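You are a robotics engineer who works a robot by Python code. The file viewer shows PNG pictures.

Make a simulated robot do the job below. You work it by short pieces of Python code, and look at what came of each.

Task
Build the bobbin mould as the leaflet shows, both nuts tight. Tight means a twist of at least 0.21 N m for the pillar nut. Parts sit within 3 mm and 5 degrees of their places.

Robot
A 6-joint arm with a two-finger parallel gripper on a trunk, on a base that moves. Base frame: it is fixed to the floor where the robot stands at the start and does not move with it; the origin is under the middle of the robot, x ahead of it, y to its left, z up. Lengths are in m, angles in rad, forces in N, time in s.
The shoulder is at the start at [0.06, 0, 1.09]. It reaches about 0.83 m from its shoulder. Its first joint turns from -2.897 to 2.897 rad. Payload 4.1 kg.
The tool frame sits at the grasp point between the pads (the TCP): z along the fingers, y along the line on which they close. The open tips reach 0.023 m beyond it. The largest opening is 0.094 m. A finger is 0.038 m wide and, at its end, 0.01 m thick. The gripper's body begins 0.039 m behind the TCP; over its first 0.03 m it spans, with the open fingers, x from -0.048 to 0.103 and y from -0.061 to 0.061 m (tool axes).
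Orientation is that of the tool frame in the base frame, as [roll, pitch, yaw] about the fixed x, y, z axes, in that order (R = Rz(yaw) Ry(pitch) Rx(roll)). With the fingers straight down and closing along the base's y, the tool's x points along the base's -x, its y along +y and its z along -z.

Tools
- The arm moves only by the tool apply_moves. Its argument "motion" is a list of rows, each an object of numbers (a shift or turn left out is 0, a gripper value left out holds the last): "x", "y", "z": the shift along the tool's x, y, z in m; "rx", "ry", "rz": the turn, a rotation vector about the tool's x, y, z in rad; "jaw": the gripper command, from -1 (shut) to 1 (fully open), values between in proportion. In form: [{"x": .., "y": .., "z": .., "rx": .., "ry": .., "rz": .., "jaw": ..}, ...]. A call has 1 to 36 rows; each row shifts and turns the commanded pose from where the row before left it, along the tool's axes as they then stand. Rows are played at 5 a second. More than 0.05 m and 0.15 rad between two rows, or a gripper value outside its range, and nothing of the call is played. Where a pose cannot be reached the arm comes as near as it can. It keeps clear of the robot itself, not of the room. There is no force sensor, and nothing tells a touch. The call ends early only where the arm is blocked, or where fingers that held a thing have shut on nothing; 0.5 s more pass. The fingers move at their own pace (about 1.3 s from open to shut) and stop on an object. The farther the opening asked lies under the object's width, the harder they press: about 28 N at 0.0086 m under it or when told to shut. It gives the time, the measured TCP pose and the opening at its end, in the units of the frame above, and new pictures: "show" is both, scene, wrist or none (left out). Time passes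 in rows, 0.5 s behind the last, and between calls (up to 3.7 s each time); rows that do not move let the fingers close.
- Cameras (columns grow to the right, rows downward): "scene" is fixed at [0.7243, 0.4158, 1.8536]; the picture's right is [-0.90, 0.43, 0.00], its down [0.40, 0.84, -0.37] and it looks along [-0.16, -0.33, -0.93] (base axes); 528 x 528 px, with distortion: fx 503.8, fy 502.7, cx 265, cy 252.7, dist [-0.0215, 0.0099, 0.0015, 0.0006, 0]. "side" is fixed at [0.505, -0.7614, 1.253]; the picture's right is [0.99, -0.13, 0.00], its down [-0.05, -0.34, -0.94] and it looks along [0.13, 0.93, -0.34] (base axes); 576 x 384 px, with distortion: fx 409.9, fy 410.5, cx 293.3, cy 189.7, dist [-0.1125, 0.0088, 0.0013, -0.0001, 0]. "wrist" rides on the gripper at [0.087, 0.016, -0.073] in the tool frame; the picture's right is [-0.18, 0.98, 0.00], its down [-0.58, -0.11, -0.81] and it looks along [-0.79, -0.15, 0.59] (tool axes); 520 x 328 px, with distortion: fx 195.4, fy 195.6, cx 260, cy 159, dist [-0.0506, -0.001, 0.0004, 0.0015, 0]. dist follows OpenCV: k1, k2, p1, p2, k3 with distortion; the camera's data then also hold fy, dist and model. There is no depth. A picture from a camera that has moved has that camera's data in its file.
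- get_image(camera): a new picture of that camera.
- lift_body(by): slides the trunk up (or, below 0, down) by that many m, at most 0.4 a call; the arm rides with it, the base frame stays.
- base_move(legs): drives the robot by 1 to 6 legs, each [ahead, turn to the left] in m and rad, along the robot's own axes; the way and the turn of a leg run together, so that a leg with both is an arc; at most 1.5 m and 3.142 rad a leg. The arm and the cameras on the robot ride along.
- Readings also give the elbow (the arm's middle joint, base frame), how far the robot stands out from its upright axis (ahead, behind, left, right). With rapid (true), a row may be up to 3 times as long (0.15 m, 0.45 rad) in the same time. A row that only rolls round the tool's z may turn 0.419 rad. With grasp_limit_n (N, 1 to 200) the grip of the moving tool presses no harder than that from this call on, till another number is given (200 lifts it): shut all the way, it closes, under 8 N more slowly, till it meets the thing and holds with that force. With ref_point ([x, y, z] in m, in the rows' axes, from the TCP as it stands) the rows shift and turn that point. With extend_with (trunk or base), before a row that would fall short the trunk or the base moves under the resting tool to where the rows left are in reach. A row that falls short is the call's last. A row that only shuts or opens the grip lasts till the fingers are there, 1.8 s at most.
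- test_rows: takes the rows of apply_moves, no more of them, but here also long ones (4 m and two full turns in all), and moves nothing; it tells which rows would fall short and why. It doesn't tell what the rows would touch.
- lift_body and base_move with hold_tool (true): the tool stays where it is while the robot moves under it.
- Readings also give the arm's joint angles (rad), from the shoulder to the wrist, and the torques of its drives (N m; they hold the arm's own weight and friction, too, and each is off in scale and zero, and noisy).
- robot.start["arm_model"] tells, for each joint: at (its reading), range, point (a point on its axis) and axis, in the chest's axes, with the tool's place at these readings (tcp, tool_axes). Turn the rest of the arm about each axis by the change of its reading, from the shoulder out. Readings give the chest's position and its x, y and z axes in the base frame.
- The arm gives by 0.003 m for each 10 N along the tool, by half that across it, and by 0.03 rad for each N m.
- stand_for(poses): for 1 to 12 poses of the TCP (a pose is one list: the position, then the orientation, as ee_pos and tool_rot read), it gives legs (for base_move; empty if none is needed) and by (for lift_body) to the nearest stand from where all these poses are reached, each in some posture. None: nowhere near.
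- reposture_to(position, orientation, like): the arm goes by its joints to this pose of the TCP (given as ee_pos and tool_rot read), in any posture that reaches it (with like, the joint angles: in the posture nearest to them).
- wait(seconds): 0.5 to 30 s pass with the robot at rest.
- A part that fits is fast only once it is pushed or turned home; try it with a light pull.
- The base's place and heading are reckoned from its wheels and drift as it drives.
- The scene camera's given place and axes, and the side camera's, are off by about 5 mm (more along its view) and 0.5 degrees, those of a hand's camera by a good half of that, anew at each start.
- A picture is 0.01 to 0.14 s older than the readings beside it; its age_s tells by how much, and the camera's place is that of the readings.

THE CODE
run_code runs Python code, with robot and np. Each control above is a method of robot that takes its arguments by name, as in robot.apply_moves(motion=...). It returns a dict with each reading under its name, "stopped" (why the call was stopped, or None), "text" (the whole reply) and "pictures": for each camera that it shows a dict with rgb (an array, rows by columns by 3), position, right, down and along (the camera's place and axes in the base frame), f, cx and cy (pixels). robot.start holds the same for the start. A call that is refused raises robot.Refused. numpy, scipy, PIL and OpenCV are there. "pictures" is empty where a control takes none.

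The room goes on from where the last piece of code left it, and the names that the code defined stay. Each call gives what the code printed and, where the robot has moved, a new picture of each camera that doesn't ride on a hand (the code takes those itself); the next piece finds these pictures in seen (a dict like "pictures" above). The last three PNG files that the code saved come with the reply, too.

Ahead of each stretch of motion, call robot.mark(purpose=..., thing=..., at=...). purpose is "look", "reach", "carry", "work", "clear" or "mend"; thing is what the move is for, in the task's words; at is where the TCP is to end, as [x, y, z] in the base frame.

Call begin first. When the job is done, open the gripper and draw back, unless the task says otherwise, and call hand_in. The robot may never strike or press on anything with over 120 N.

Request:
begin()

```text
The code runs in /workdir/runs/start0.
t: 0.0
ee_pos: [0.4129, -0.1184, 1.1628]
tool_rot: [-3.141, 0.001, 3.142]
opening: 0.0941
joint angles: [0.323, 0.009, 0.0, 1.854, 0.0, 1.279, -0.323]
joint torques: [-0.52, -9.48, 0.3, -9.52, 0.1, 0.05, -0.02]
elbow: [0.0979, -0.0097, 1.403]
trunk travel left (down, up): [-0.52, 0.07]
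robot x, y, heading: [0.0001, 0.0019, -0.004]
stands out: [0.461, 0.255, 0.277, 0.268]
chest position: [-0.0004, 0.0003, 1.0888]
chest axes: [[1.0, 0.0, 0.0], [0.0, 1.0, 0.0], [0.0, 0.0, 1.0]]
at 0 s; pictures: scene, side
```

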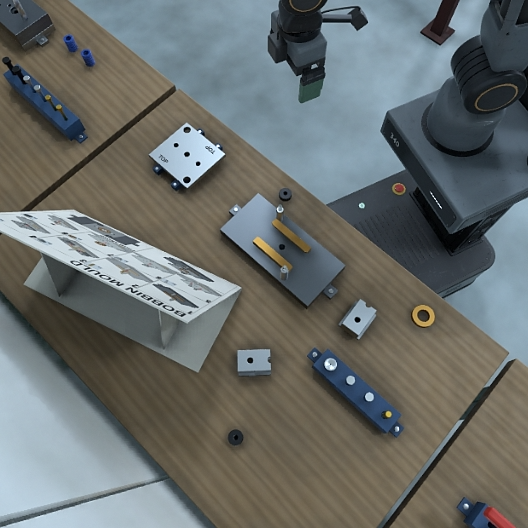

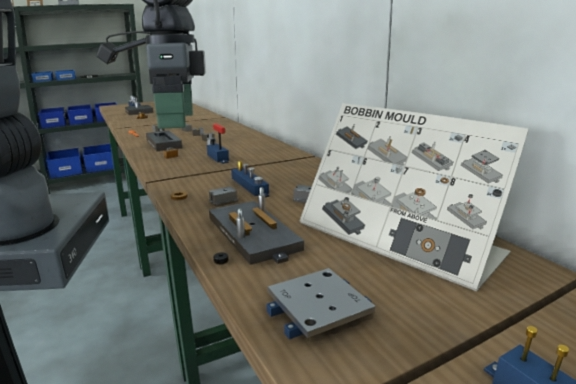

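```python
import cv2, json
from PIL import Image
print(robot.start.keys())
print(robot.start['arm_model'])
P={}
for c in ['scene','side','wrist']:
    r=robot.get_image(camera=c)
    P[c]=r['pictures'][c]
    print({k:v for k,v in P[c].items() if k!='rgb'})
def save(img,name,box=None,s=1):
    if box: img=img[box[1]:box[3],box[0]:box[2]]
    im=cv2.resize(img,None,fx=s,fy=s,interpolation=cv2.INTER_CUBIC)
    Image.fromarray(im).save(name)
save(P['side']['rgb'],'a.png',(290,90,540,300),5)
save(P['scene']['rgb'],'b.png',None,2)
save(P['wrist']['rgb'],'c.png',None,2)
```

```text
dict_keys(['stopped', 'text', 't', 'ee_pos', 'tool_rot', 'opening', 'joint angles', 'joint torques', 'elbow', 'trunk travel left (down, up)', 'robot x, y, heading', 'stands out', 'chest position', 'chest axes', 'pictures', 'arm_model'])
{'at': [0.32358, 0.0089, 0.0, 1.85371, 0.0, 1.27898, -0.32358], 'range': [[-2.86234, 2.86234], [-1.46608, 2.05949], [0.0, 0.0], [0.03491, 2.56563], [-2.86234, 2.86234], [-2.00713, 2.00713], [-3.00197, 3.00197]], 'point': [[0.06, 0.0, -0.1608], [0.06, 0.0, 0.0001], [0.0608, -0.0003, 0.0937], [0.097, -0.0125, 0.3119], [0.2048, -0.0486, 0.3156], [0.4128, -0.1183, 0.2497], [0.4128, -0.1183, 0.1797]], 'axis': [[0.0, 0.0, -1.0], [0.3179, 0.9481, 0.0], [0.0, 0.0, 0.0], [0.3179, 0.9481, 0.0], [0.908, -0.3045, -0.2877], [0.3179, 0.9481, 0.0], [0.0, 0.0, -1.0]], 'slides': [False, False, False, False, False, False, False], 'tcp': [0.4128, -0.1183, 0.0727], 'tool_axes': [[-1.0, 0.0, 0.0], [0.0, 1.0, 0.0], [0.0, 0.0, -1.0]]}
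{'position': array([0.7243, 0.4158, 1.8536]), 'right': array([-0.9009,  0.434 ,  0.    ]), 'down': array([ 0.4037,  0.8381, -0.367 ]), 'along': array([-0.1593, -0.3306, -0.9302]), 'f': 503.8, 'cx': 265.0, 'cy': 252.7, 'fy': 502.7, 'dist': array([-0.0215,  0.0099,  0.0015,  0.0006,  0.    ]), 'model': 'radial', 'age_s': 0.09}
{'position': array([ 0.505 , -0.7614,  1.253 ]), 'right': array([ 0.9911, -0.1333,  0.    ]), 'down': array([-0.0454, -0.3376, -0.9402]), 'along': array([ 0.1253,  0.9318, -0.3407]), 'f': 409.9, 'cx': 293.3, 'cy': 189.7, 'fy': 410.5, 'dist': array([-1.125e-01,  8.800e-03,  1.300e-03, -1.000e-04,  0.000e+00]), 'model': 'radial', 'age_s': 0.074}
{'position': array([ 0.3257, -0.1026,  1.2352]), 'right': array([1.836e-01, 9.830e-01, 3.000e-04]), 'down': array([ 0.5808, -0.1088,  0.8066]), 'along': array([ 0.7931, -0.1479, -0.5909]), 'f': 195.4, 'cx': 260.0, 'cy': 159.0, 'fy': 195.6, 'dist': array([-0.0506, -0.001 ,  0.0004,  0.0015,  0.    ]), 'model': 'radial', 'age_s': 0.029}
at 0 s; pictures: a.png, b.png, c.png
```

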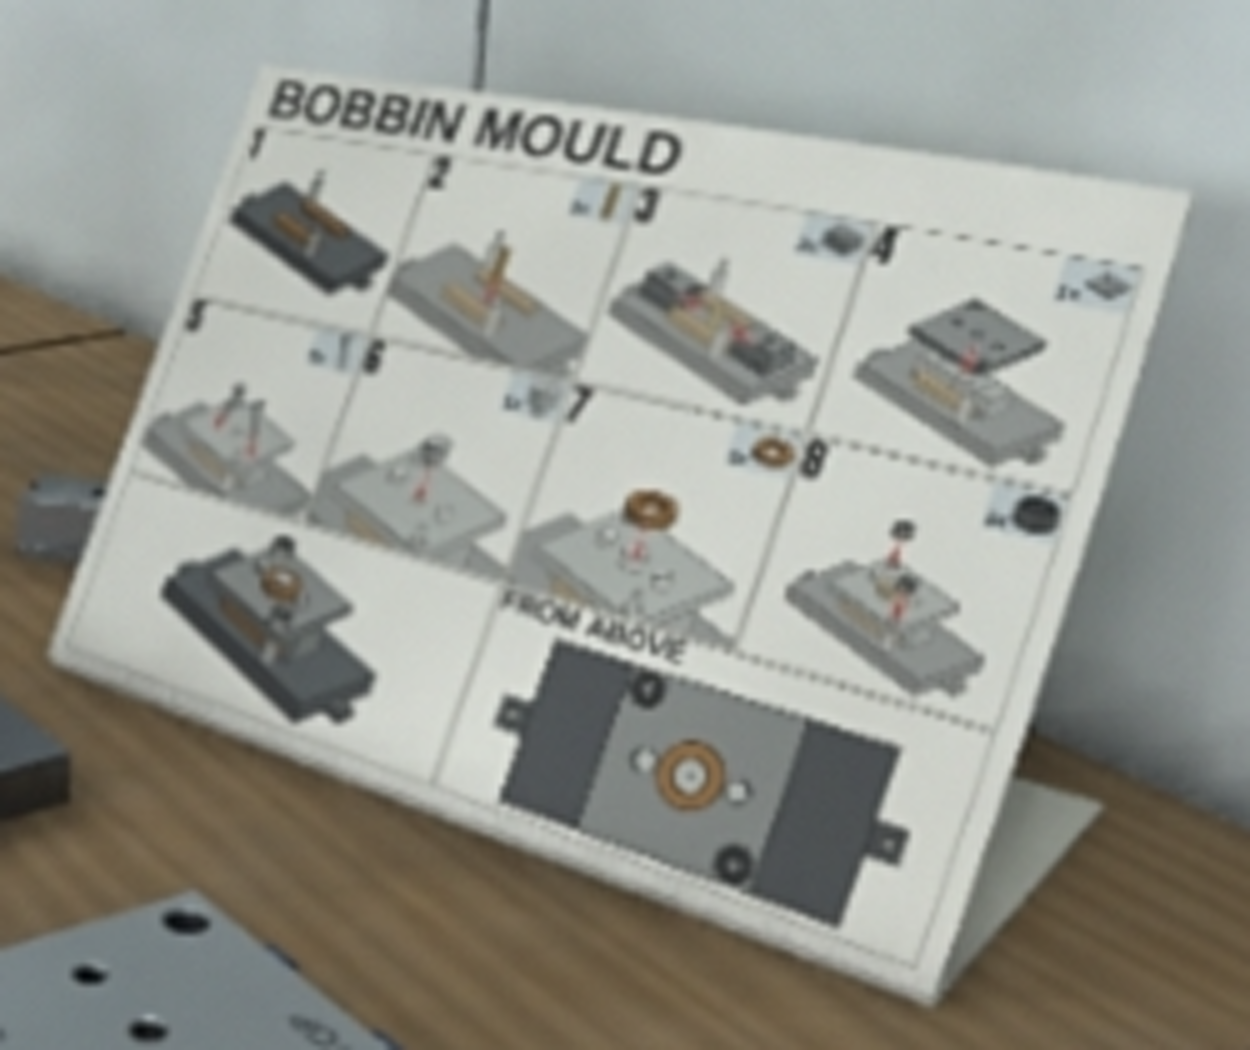

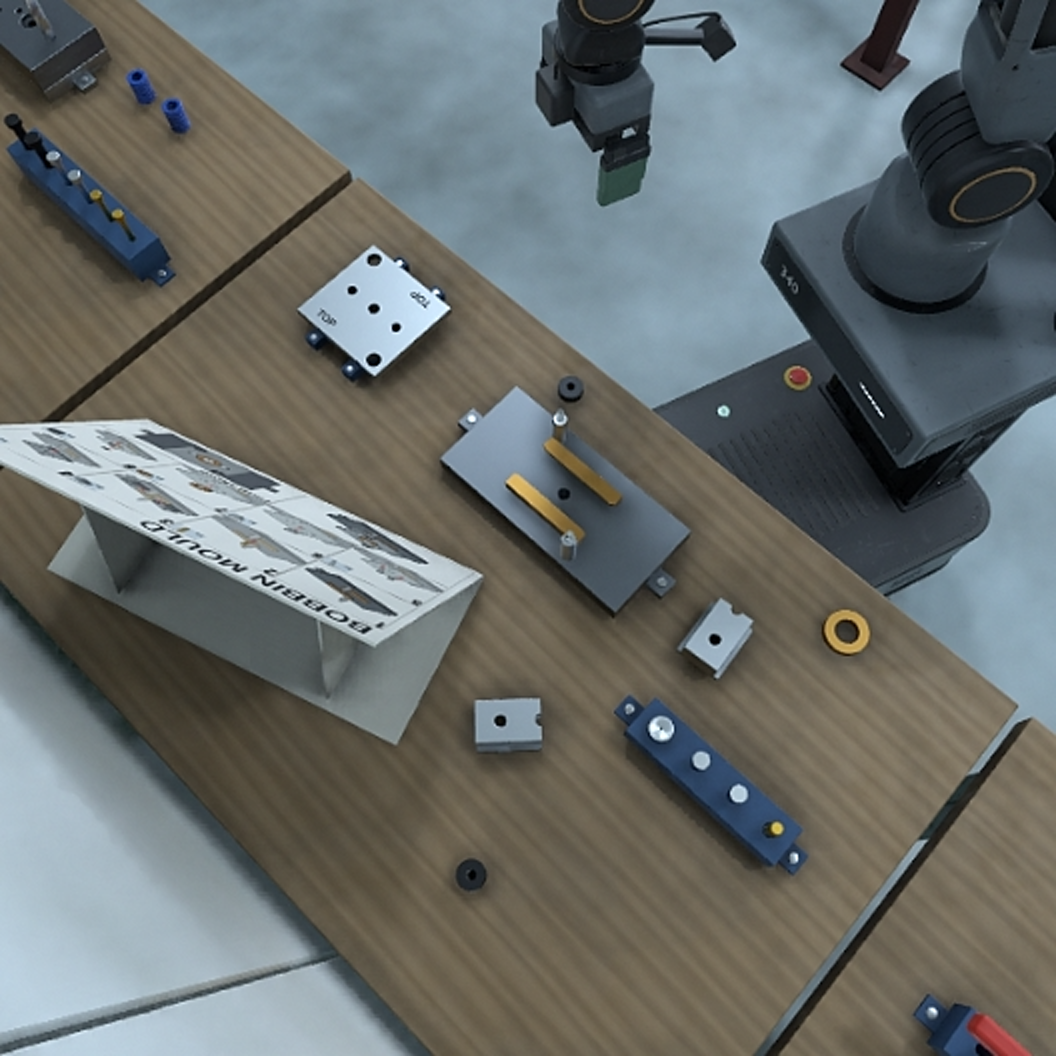

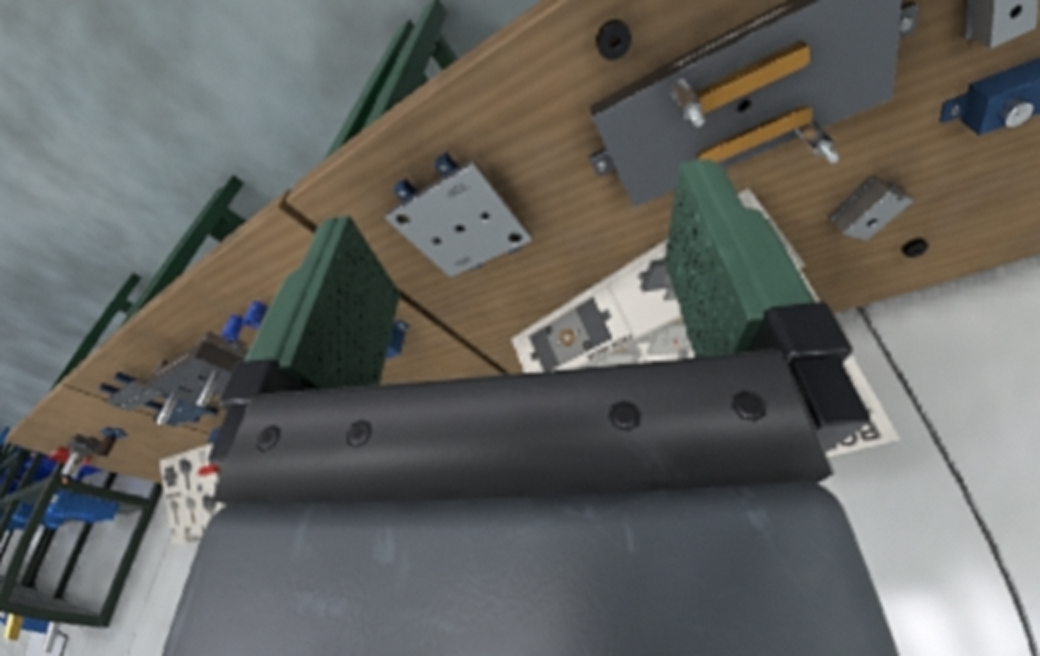

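```python
def avg(c,n=8):
    ims=[];
    for i in range(n):
        p=robot.get_image(camera=c)['pictures'][c]; ims.append(p['rgb'].astype(float))
    p=dict(p); p['rgb']=np.clip(np.mean(ims,0),0,255).astype(np.uint8)
    print(c,np.std(ims,0).mean())
    return p
S0=avg('side');C0=avg('scene');W0=avg('wrist')
src=np.float32([[265,67],[1190,193],[935,1000],[48,657]])/5+[290,90]-0.4
H=cv2.getPerspectiveTransform(np.float32(src),np.float32([[0,0],[1600,0],[1600,1150],[0,1150]]))
L=cv2.warpPerspective(S0['rgb'],H,(1600,1150),flags=cv2.INTER_LANCZOS4)
save(L,'a.png')
save(S0['rgb'],'b.png',(160,140,390,350),5)
save(C0['rgb'],'c.png',(200,170,450,460),4)
```

```text
side 0.6930740406295877
scene 0.7079951914502689
wrist 4.398213886202506
at 0 s; pictures: a.png, b.png, c.png
```

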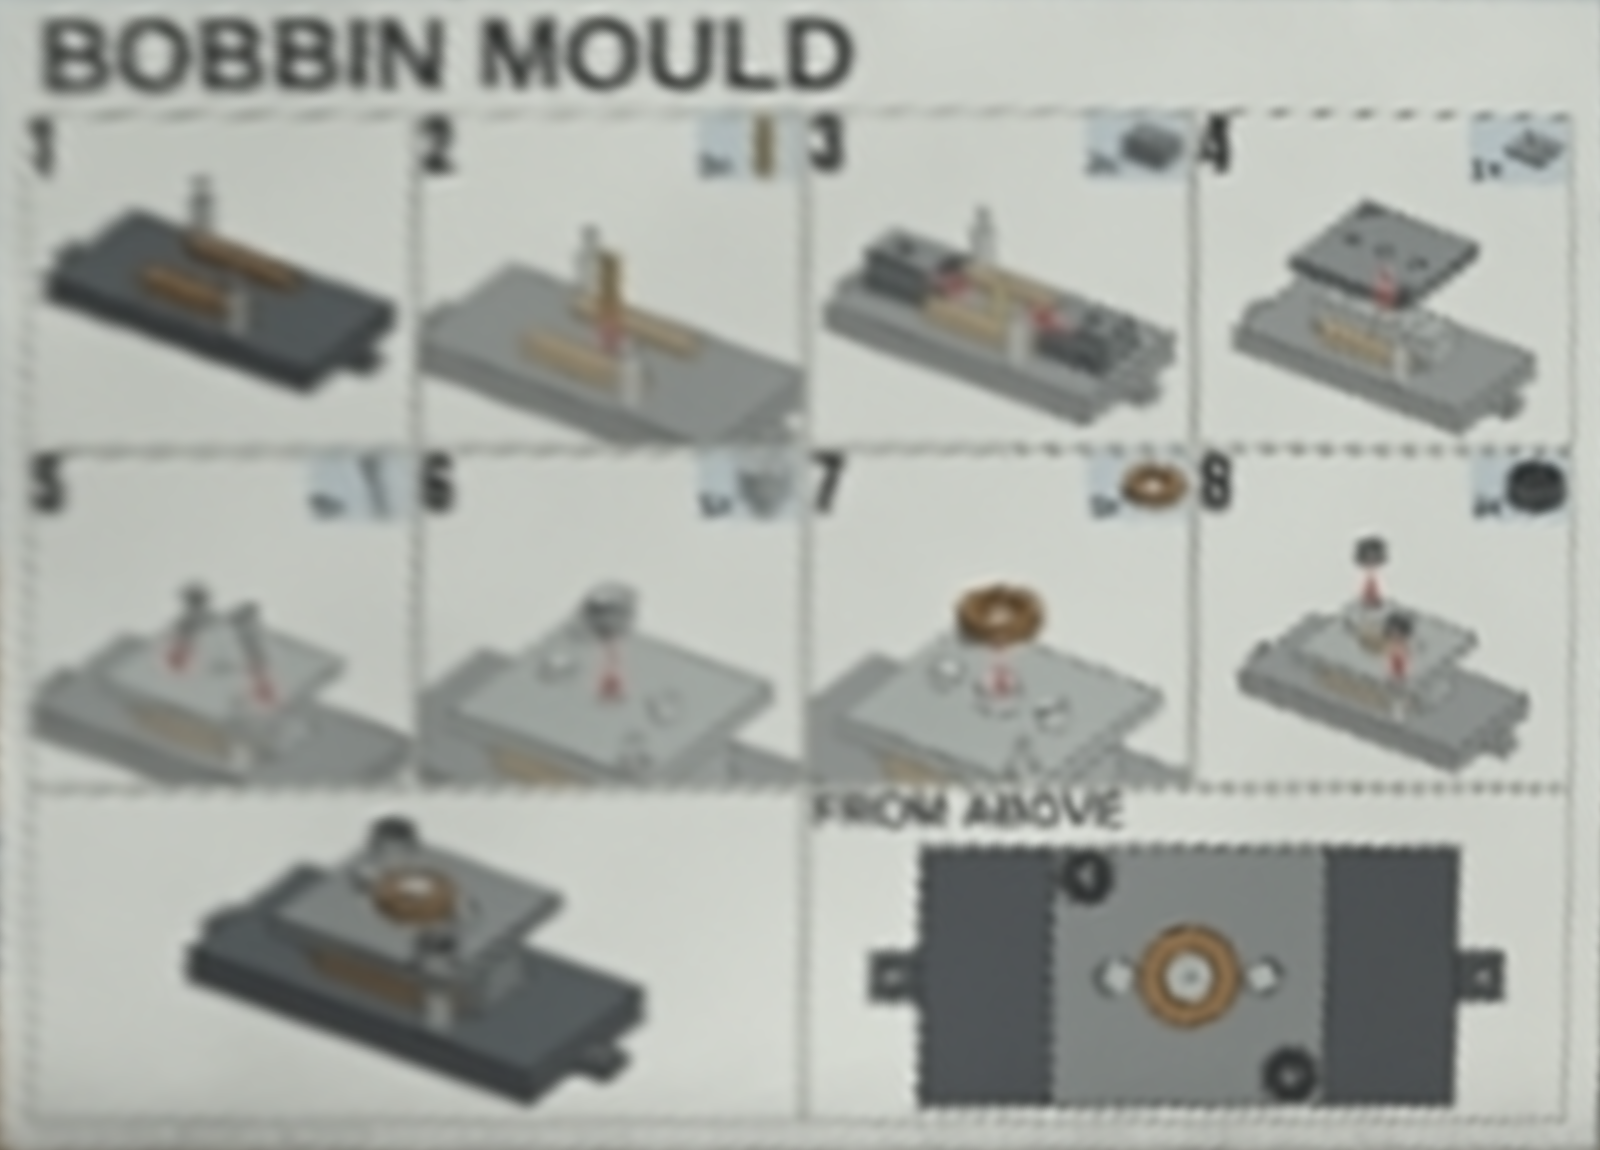

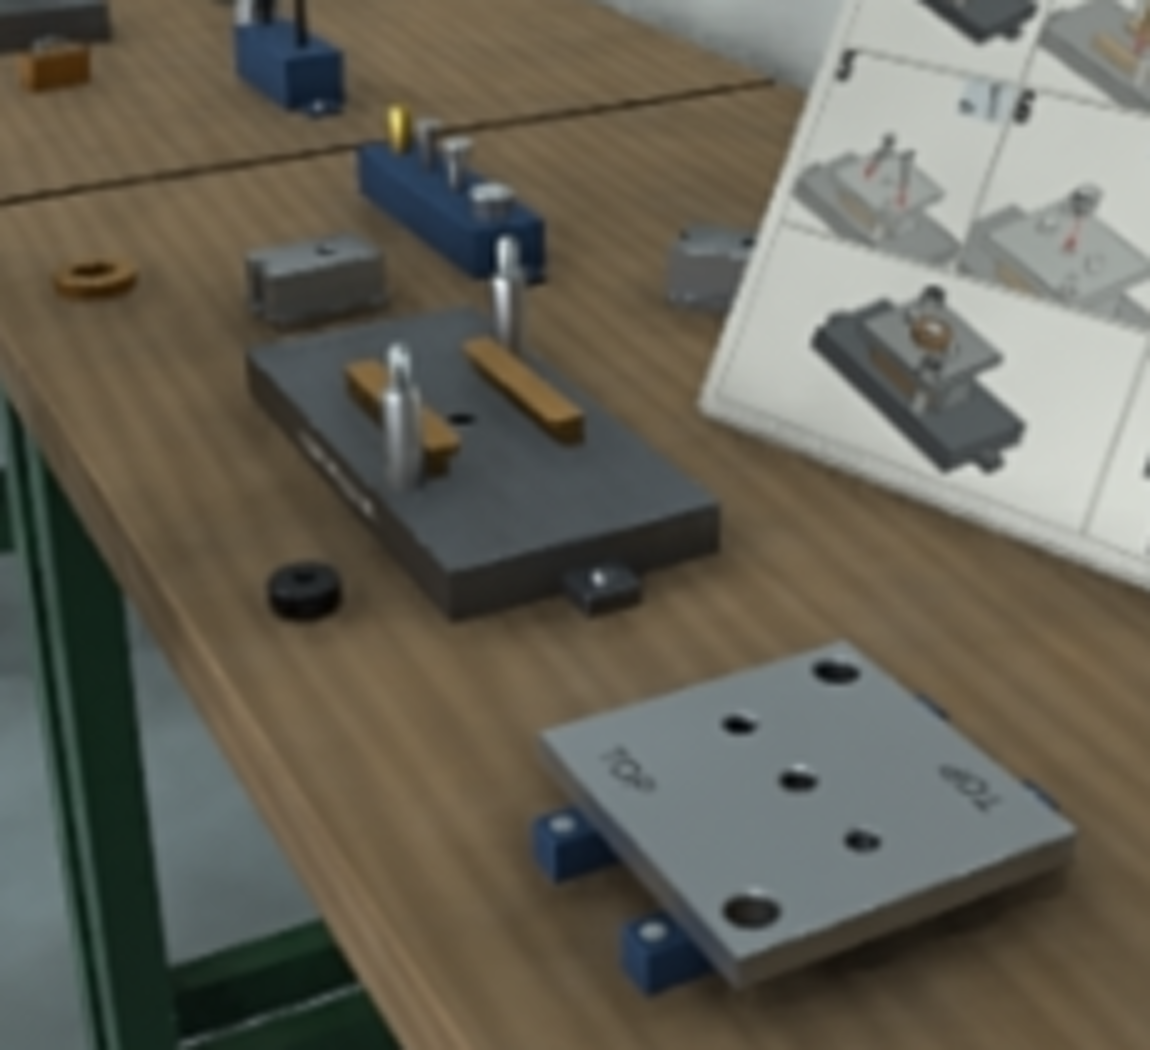

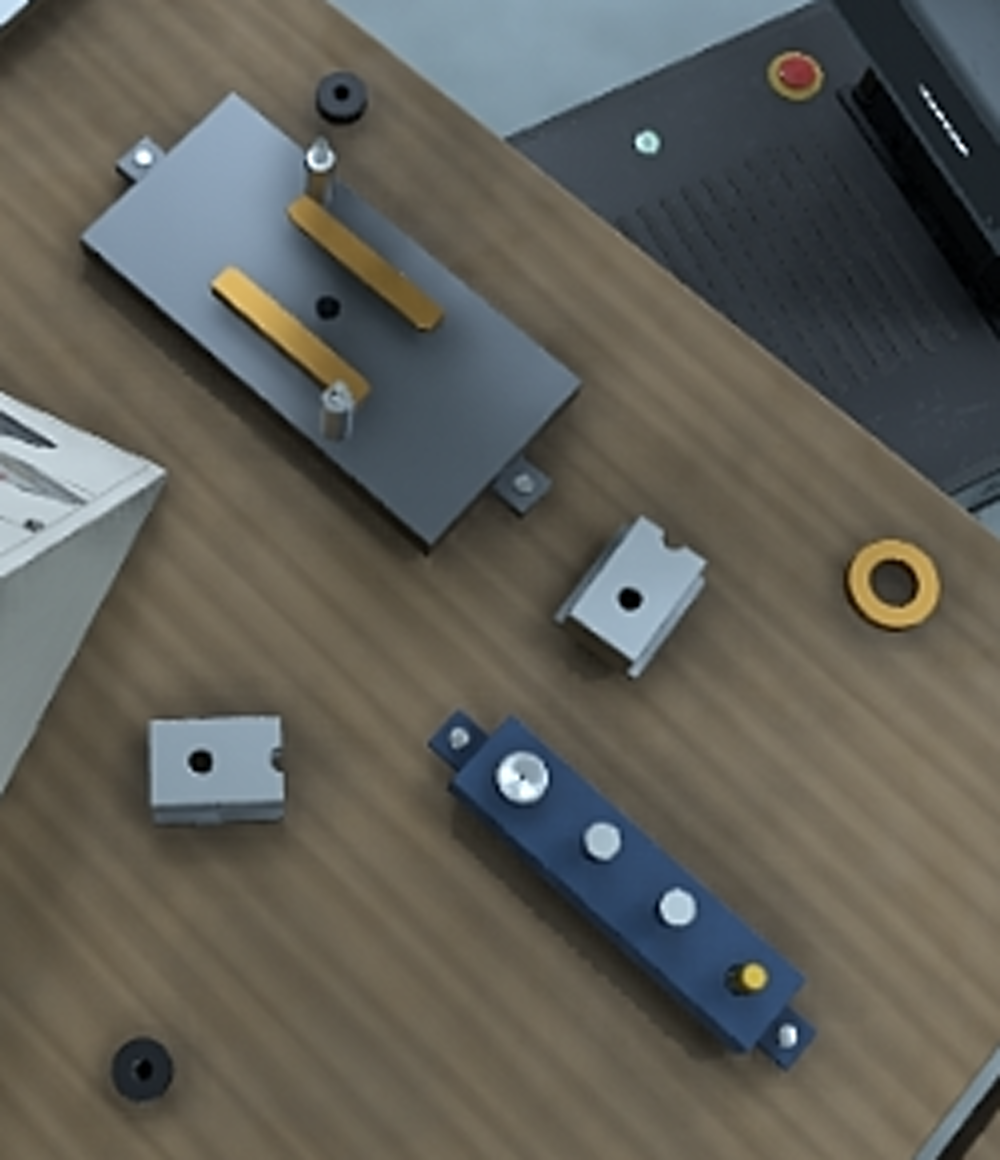

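```python
from scipy.spatial.transform import Rotation as Rot
from scipy.optimize import least_squares
def KD(p): return np.array([[p['f'],0,p['cx']],[0,p['fy'],p['cy']],[0,0,1.]]),np.array(p['dist'],float)
def camR(p):
    M=np.array([p['right'],p['down'],p['along']]).T
    u,s,v=np.linalg.svd(M); return u@v
def proj(p,X):
    X=np.atleast_2d(np.array(X,float)); K,D=KD(p)
    Y=(X-p['position'])@camR(p)
    return cv2.projectPoints(Y,np.zeros(3),np.zeros(3),K,D)[0].reshape(-1,2)
def ray(p,uv):
    K,D=KD(p)
    n=cv2.undistortPointsIter(np.array(uv,float).reshape(1,1,2),K,D,None,None,(3,50,1e-9)).ravel()
    d=camR(p)@np.array([n[0],n[1],1]); return d/np.linalg.norm(d)
def onz(p,uv,z):
    d=ray(p,uv); o=p['position']; return o+d*(z-o[2])/d[2]
def tri(obs):
    A=np.zeros((3,3));b=np.zeros(3)
    for p,uv in obs:
        d=ray(p,uv);M=np.eye(3)-np.outer(d,d);A+=M;b+=M@p['position']
    X=np.linalg.solve(A,b)
    return X,[np.round(proj(p,X)[0]-uv,1) for p,uv in obs]
def zoom(p,name,box,s=8,pts=None,lines=None,gam=1,step=10):
    img=p['rgb'] if isinstance(p,dict) else p
    x0,y0,x1,y1=box
    M=np.array([[1/s,0,x0],[0,1/s,y0]])
    im=cv2.warpAffine(img,M,(int((x1-x0)*s),int((y1-y0)*s)),flags=cv2.INTER_CUBIC|cv2.WARP_INVERSE_MAP)
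    if gam!=1: im=(255*(im/255.)**gam).astype(np.uint8)
    for x in range(int(np.ceil(x0/step))*step,int(x1),step):
        cv2.line(im,(int((x-x0)*s),0),(int((x-x0)*s),8),(255,255,0),1);cv2.putText(im,str(x),(int((x-x0)*s)-12,20),0,0.4,(255,255,0),1)
    for y in range(int(np.ceil(y0/step))*step,int(y1),step):
        cv2.line(im,(0,int((y-y0)*s)),(8,int((y-y0)*s)),(255,255,0),1);cv2.putText(im,str(y),(10,int((y-y0)*s)+4),0,0.4,(255,255,0),1)
    if pts is not None:
        for u in pts: cv2.drawMarker(im,(int(round((u[0]-x0)*s)),int(round((u[1]-y0)*s))),(255,0,0),cv2.MARKER_CROSS,9,1)
    if lines is not None:
        for l in lines:
            cv2.polylines(im,[np.round((np.array(l)-[x0,y0])*s*16).astype(np.int32)],False,(255,40,40),1,cv2.LINE_AA,4)
    if name: Image.fromarray(im).save(name)
    return im
np.set_printoptions(precision=4,suppress=True,linewidth=150)
c=lambda x,y:(np.array([x,y])+.5)/4-.5+[200,170]
s_=lambda x,y:(np.array([x,y])+.5)/5-.5+[160,140]
c2=lambda x,y:(np.array([x,y])+.5)/2-.5
pairs={'hole':(c(328,307),s_(460,418)),'b1':(c(234,92),s_(450,572)),'b2':(c(81,238),s_(719,504)),'b3':(c(581,383),s_(248,354)),
'pilA':(c(321,143),s_(399,346)),'pilB':(c(338,386),s_(507,238)),'nutA':(c(342,93),s_(304,578)),'ring':(c(894,582),s_(95,271)),
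'core':(c(754,976),s_(399,108)),'bush':(c(522,776),s_(493,192)),'p1':(c(602,841),s_(456,143)),'p2':(c(678,906),s_(429,123)),
's1hole':(c(630,598),s_(326,249)),'plc':(c2(374,308),s_(798,779)),'plA':(c2(374,259),s_(751,910)),'plB':(c2(373,359),s_(836,671))}
for k,(a,b) in pairs.items(): print(k,*tri([(C0,a),(S0,b)]))
zoom(C0,'a.png',(140,110,240,200),10)
zoom(C0,'b.png',(210,180,350,315),8)
zoom(S0,'c.png',(195,150,320,275),9)
```

```text
hole [0.5214 0.0702 0.8752] [array([-1. ,  0.4]), array([-1. , -0.1])]
b1 [ 0.5115 -0.0671  0.8739] [array([-1.3,  0.5]), array([-1.6, -0.2])]
b2 [ 0.6222 -0.0237  0.8732] [array([-1.2,  0.3]), array([-1.3, -0.1])]
b3 [0.4223 0.1645 0.8723] [array([-1.2,  0.6]), array([-1.2, -0.3])]
pilA [0.497  0.0094 0.9361] [array([-0.9,  0.4]), array([-1. , -0.2])]
pilB [0.548  0.1311 0.9368] [array([-0.9,  0.4]), array([-0.8, -0.1])]
nutA [ 0.4553 -0.0455  0.8634] [array([-1.1,  0.5]), array([-1.4, -0.3])]
ring [0.3282 0.3242 0.8607] [array([-1.3,  0.7]), array([-1. , -0.3])]
core [0.5005 0.4555 0.9092] [array([-0.9,  0.4]), array([-0.6, -0.1])]
bush [0.55   0.3306 0.8939] [array([-1.4,  0.5]), array([-1. , -0.2])]
p1 [0.5327 0.374  0.91  ] [array([-0.8,  0.3]), array([-0.5, -0.1])]
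p2 [0.5171 0.4142 0.9111] [array([-1.3,  0.6]), array([-0.9, -0.2])]
s1hole [0.4584 0.2766 0.8839] [array([-1.1,  0.5]), array([-0.8, -0.2])]
plc [ 0.6151 -0.2254  0.8786] [array([-1.3,  0.3]), array([-2., -0.])]
plA [ 0.5897 -0.287   0.8782] [array([-1.2,  0.3]), array([-2. , -0.1])]
plB [ 0.6408 -0.1645  0.8787] [array([-1.1,  0.2]), array([-1.5, -0. ])]
at 0 s; pictures: a.png, b.png, c.png
```

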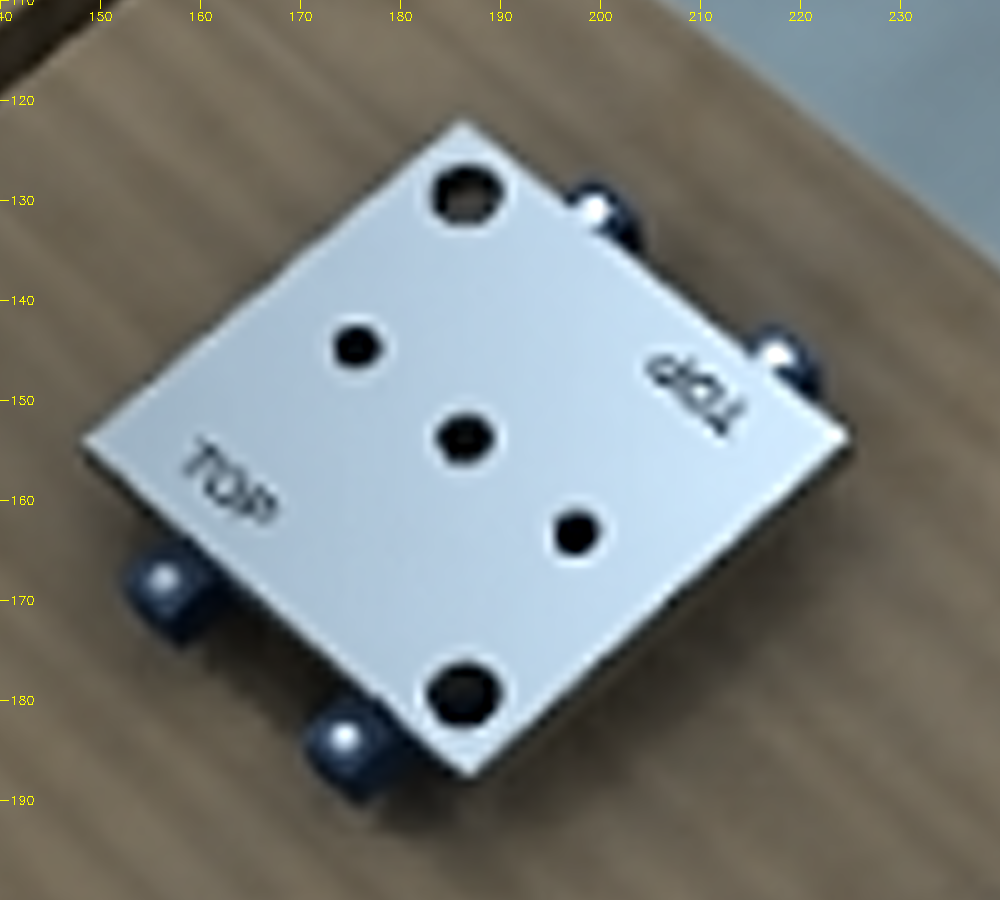

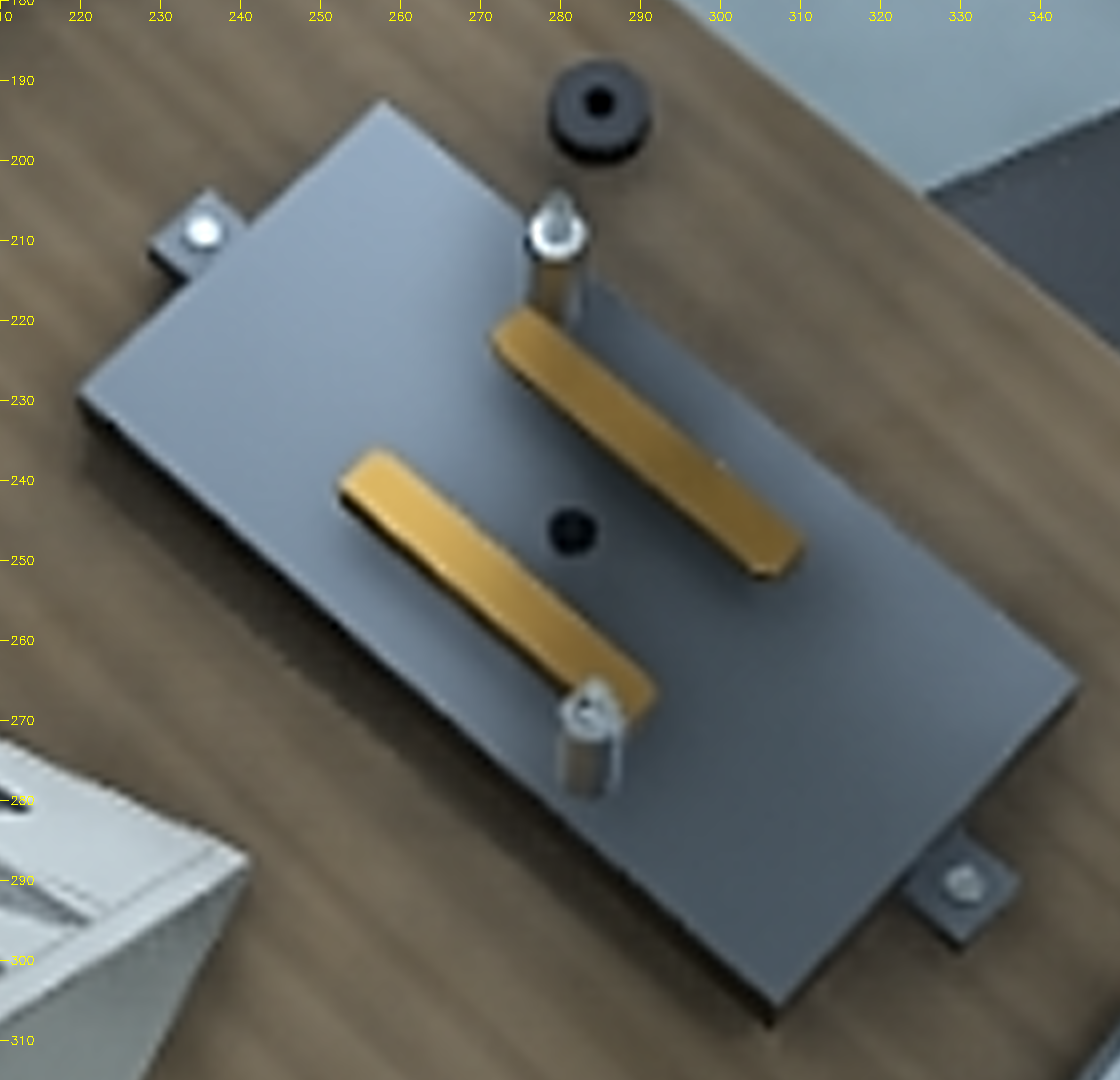

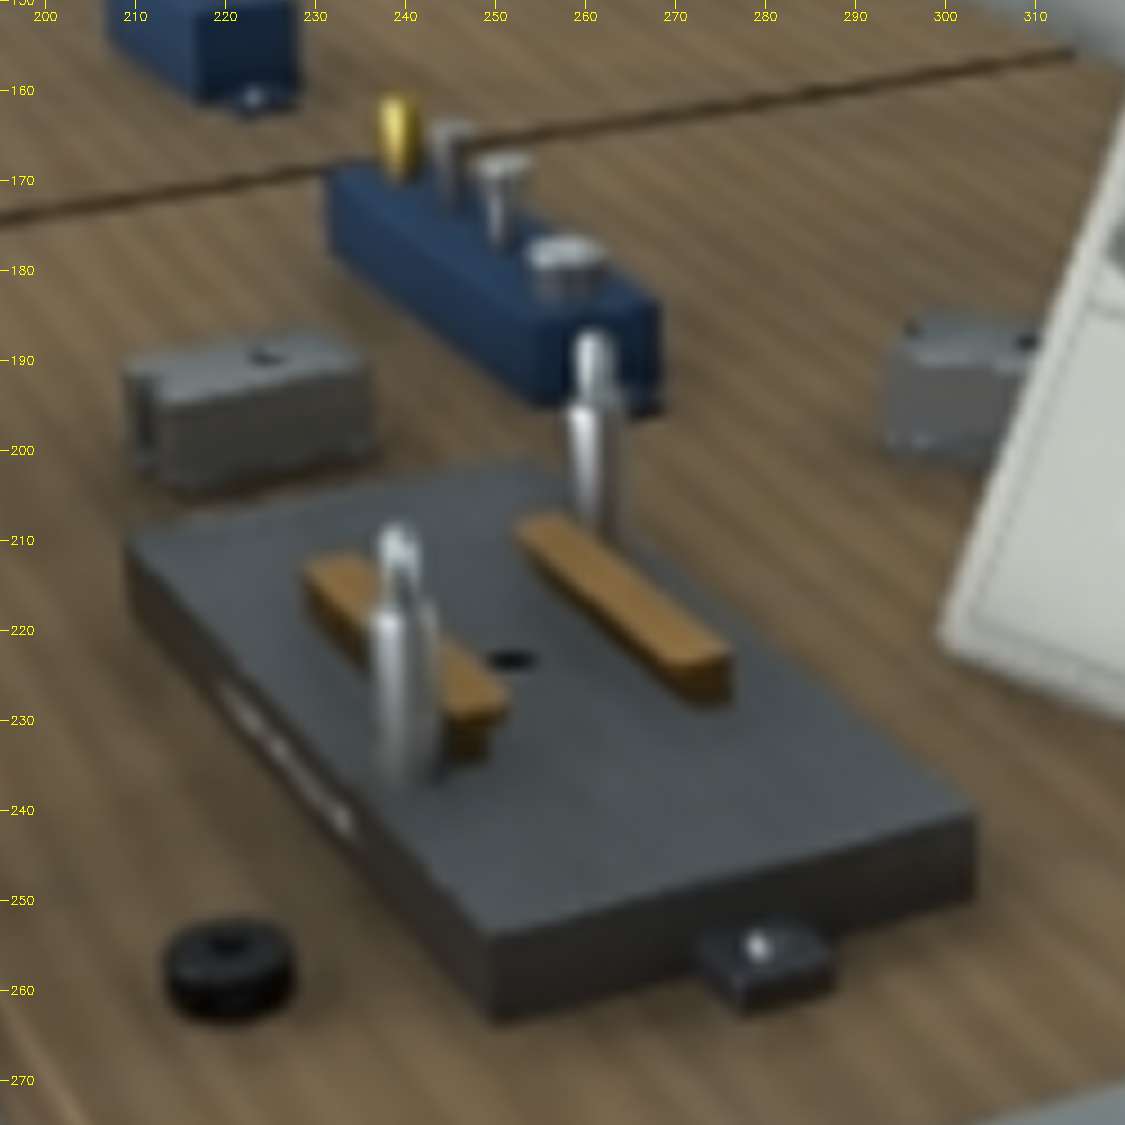

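```python
zoom(S0,'a.png',(85,0,225,140),8,gam=0.6)
zoom(C0,'b.png',(255,0,380,115),8,gam=0.6)
zoom(S0,'c.png',(255,258,385,348),9,gam=0.7)
pc=[onz(C0,u,0.8786) for u in [(186.3,121.8),(225,153.7),(187,187.8),(147.8,154)]]
print(pc,[np.linalg.norm(pc[i]-pc[i-1]) for i in range(4)])
e=[onz(C0,u,0.851) for u in [c2(358,179),c2(1017,707)]]
print(e); d=(e[1]-e[0]);d/=np.linalg.norm(d);n=np.array([d[1],-d[0],0]);print(d,n)
print([(p-e[0])@n for p in pc],[(p-e[0])@d for p in pc])
for k,(a,b) in pairs.items():
    X=tri([(C0,a),(S0,b)])[0];print(k,(X-e[0])@n,(X-e[0])@d)
```

```text
[array([ 0.5799, -0.3059,  0.8786]), array([ 0.5342, -0.1872,  0.8786]), array([ 0.645 , -0.1434,  0.8786]), array([ 0.6918, -0.2627,  0.8786])] [np.float64(0.11996464152838425), np.float64(0.12723252221125284), np.float64(0.11915596619410357), np.float64(0.12810287085377725)]
[array([ 0.5557, -0.4243,  0.851 ]), array([0.2099, 0.4634, 0.851 ])]
[-0.363   0.9318  0.    ] [0.9318 0.363  0.    ]
[np.float64(0.06544703804453851), np.float64(0.06594912550171175), np.float64(0.18510382263778566), np.float64(0.18541125001708927)] [np.float64(0.10149578716577923), np.float64(0.22872731869952403), np.float64(0.22927725511480615), np.float64(0.10117475315100377)]
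hole 0.1475321928589662 0.47320167904493254
b1 0.08843566614080316 0.3488849169362072
b2 0.2073644087894636 0.3491250650057245
b3 0.08941650142344912 0.597028556954827
pilA 0.10263506106651488 0.4254083054085349
pilB 0.19439280564633712 0.5203244246477757
nutA 0.043879927666655286 0.38940255024980547
ring 0.05970208525098009 0.7800241551237375
core 0.2678758155926429 0.8398237694406795
bush 0.268629224320409 0.7054307339142687
p1 0.26831075880213945 0.7522169502884645
p2 0.2683950248330075 0.7952827798432979
s1hole 0.16372639573706968 0.6883326114199015
plc 0.12750484444907886 0.16371372575092236
plA 0.08142614441772601 0.11554272045394237
plB 0.17349935778411268 0.21112460543192693
at 0 s; pictures: a.png, b.png, c.png
```

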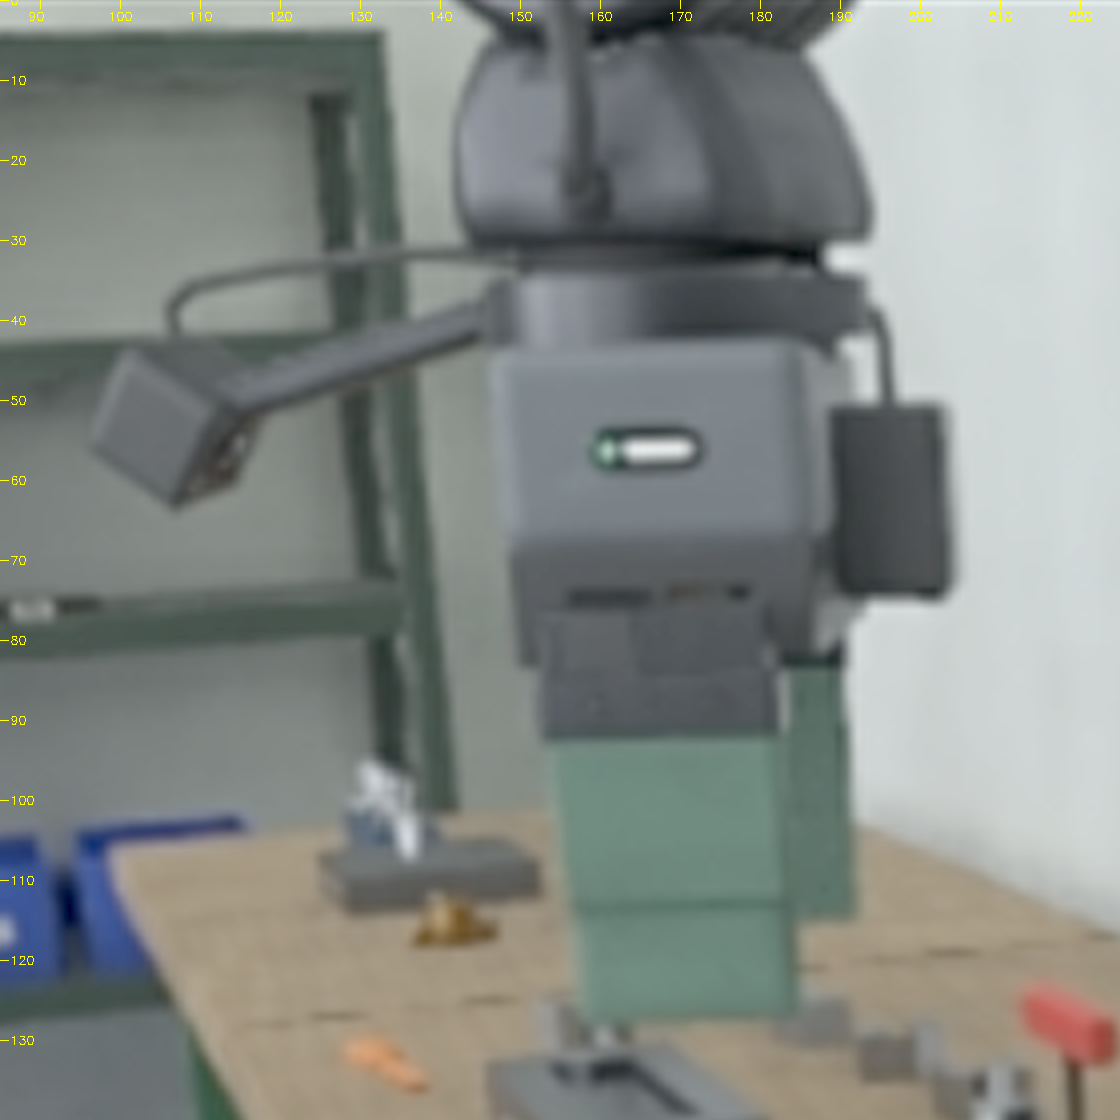

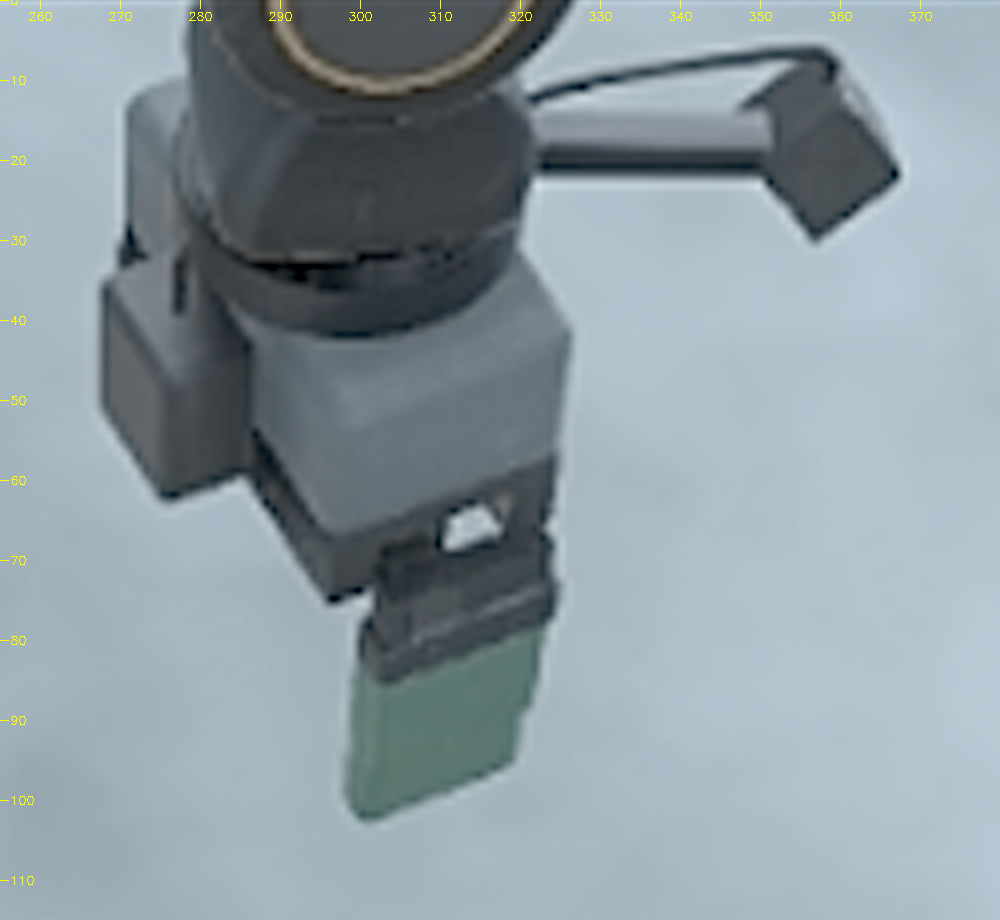

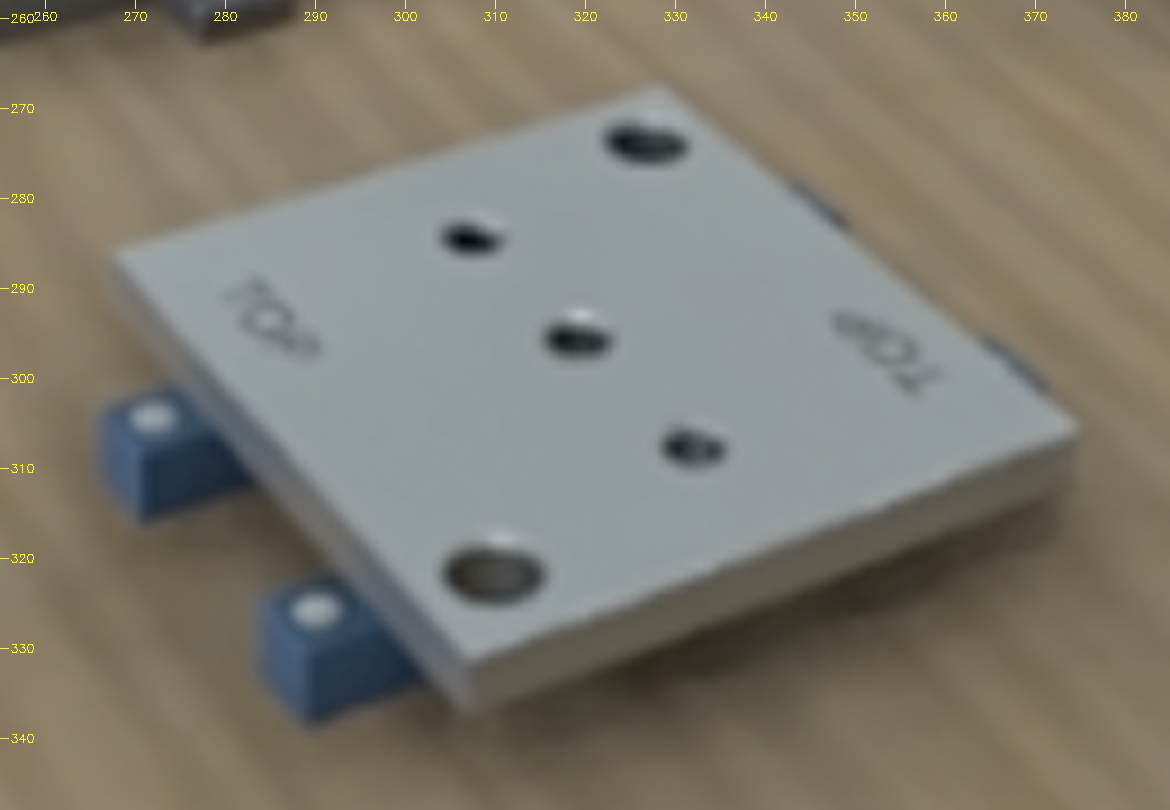

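```python
zoom(W0,'a.png',(110,70,280,210),7,gam=0.6)
zoom(W0,'b.png',(285,0,460,190),6,gam=0.6)
zoom(C0,'c.png',(225,290,445,455),6,gam=0.8)
print(tri([(C0,c2(483,575)),(S0,s_(700,408))]))
print(tri([(C0,c2(374,645)),(S0,np.array([265,67])/5+[290,90]))])
print(onz(C0,c(201,761),0.883),onz(C0,c(144,1069),0.863))
print(robot.start['text'])
r=robot.get_image(camera='wrist');print(r.keys(),r['text'])
```

```text
Traceback (most recent call last):
  File "code5", line 6
    print(tri([(C0,c2(374,645)),(S0,np.array([265,67])/5+[290,90]))])
                                                                  ^
SyntaxError: closing parenthesis ')' does not match opening parenthesis '['
at 0 s; pictures: none, as the robot has not moved
```

```python
zoom(W0,'a.png',(110,70,280,210),7,gam=0.6)
zoom(W0,'b.png',(285,0,460,190),6,gam=0.6)
zoom(C0,'c.png',(225,290,445,455),6,gam=0.8)
print(tri([(C0,c2(483,575)),(S0,s_(700,408))]))
print(tri([(C0,c2(374,645)),(S0,np.array([265,67])/5+[290,90])]))
print(onz(C0,c(201,761),0.883),onz(C0,c(144,1069),0.863))
r=robot.get_image(camera='wrist');print(r.keys(),r['text'])
```

```text
(array([0.6341, 0.1089, 0.8558]), [array([-1.3,  0.4]), array([-1.2, -0.1])])
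(array([0.7534, 0.2029, 1.1147]), [array([-1.1,  0.2]), array([-0.7,  0.1])])
[0.6799 0.257  0.883 ] [0.7629 0.3706 0.863 ]
dict_keys(['stopped', 'text', 'taken', 'pictures']) taken
at 0 s; pictures: a.png, b.png, c.png
```

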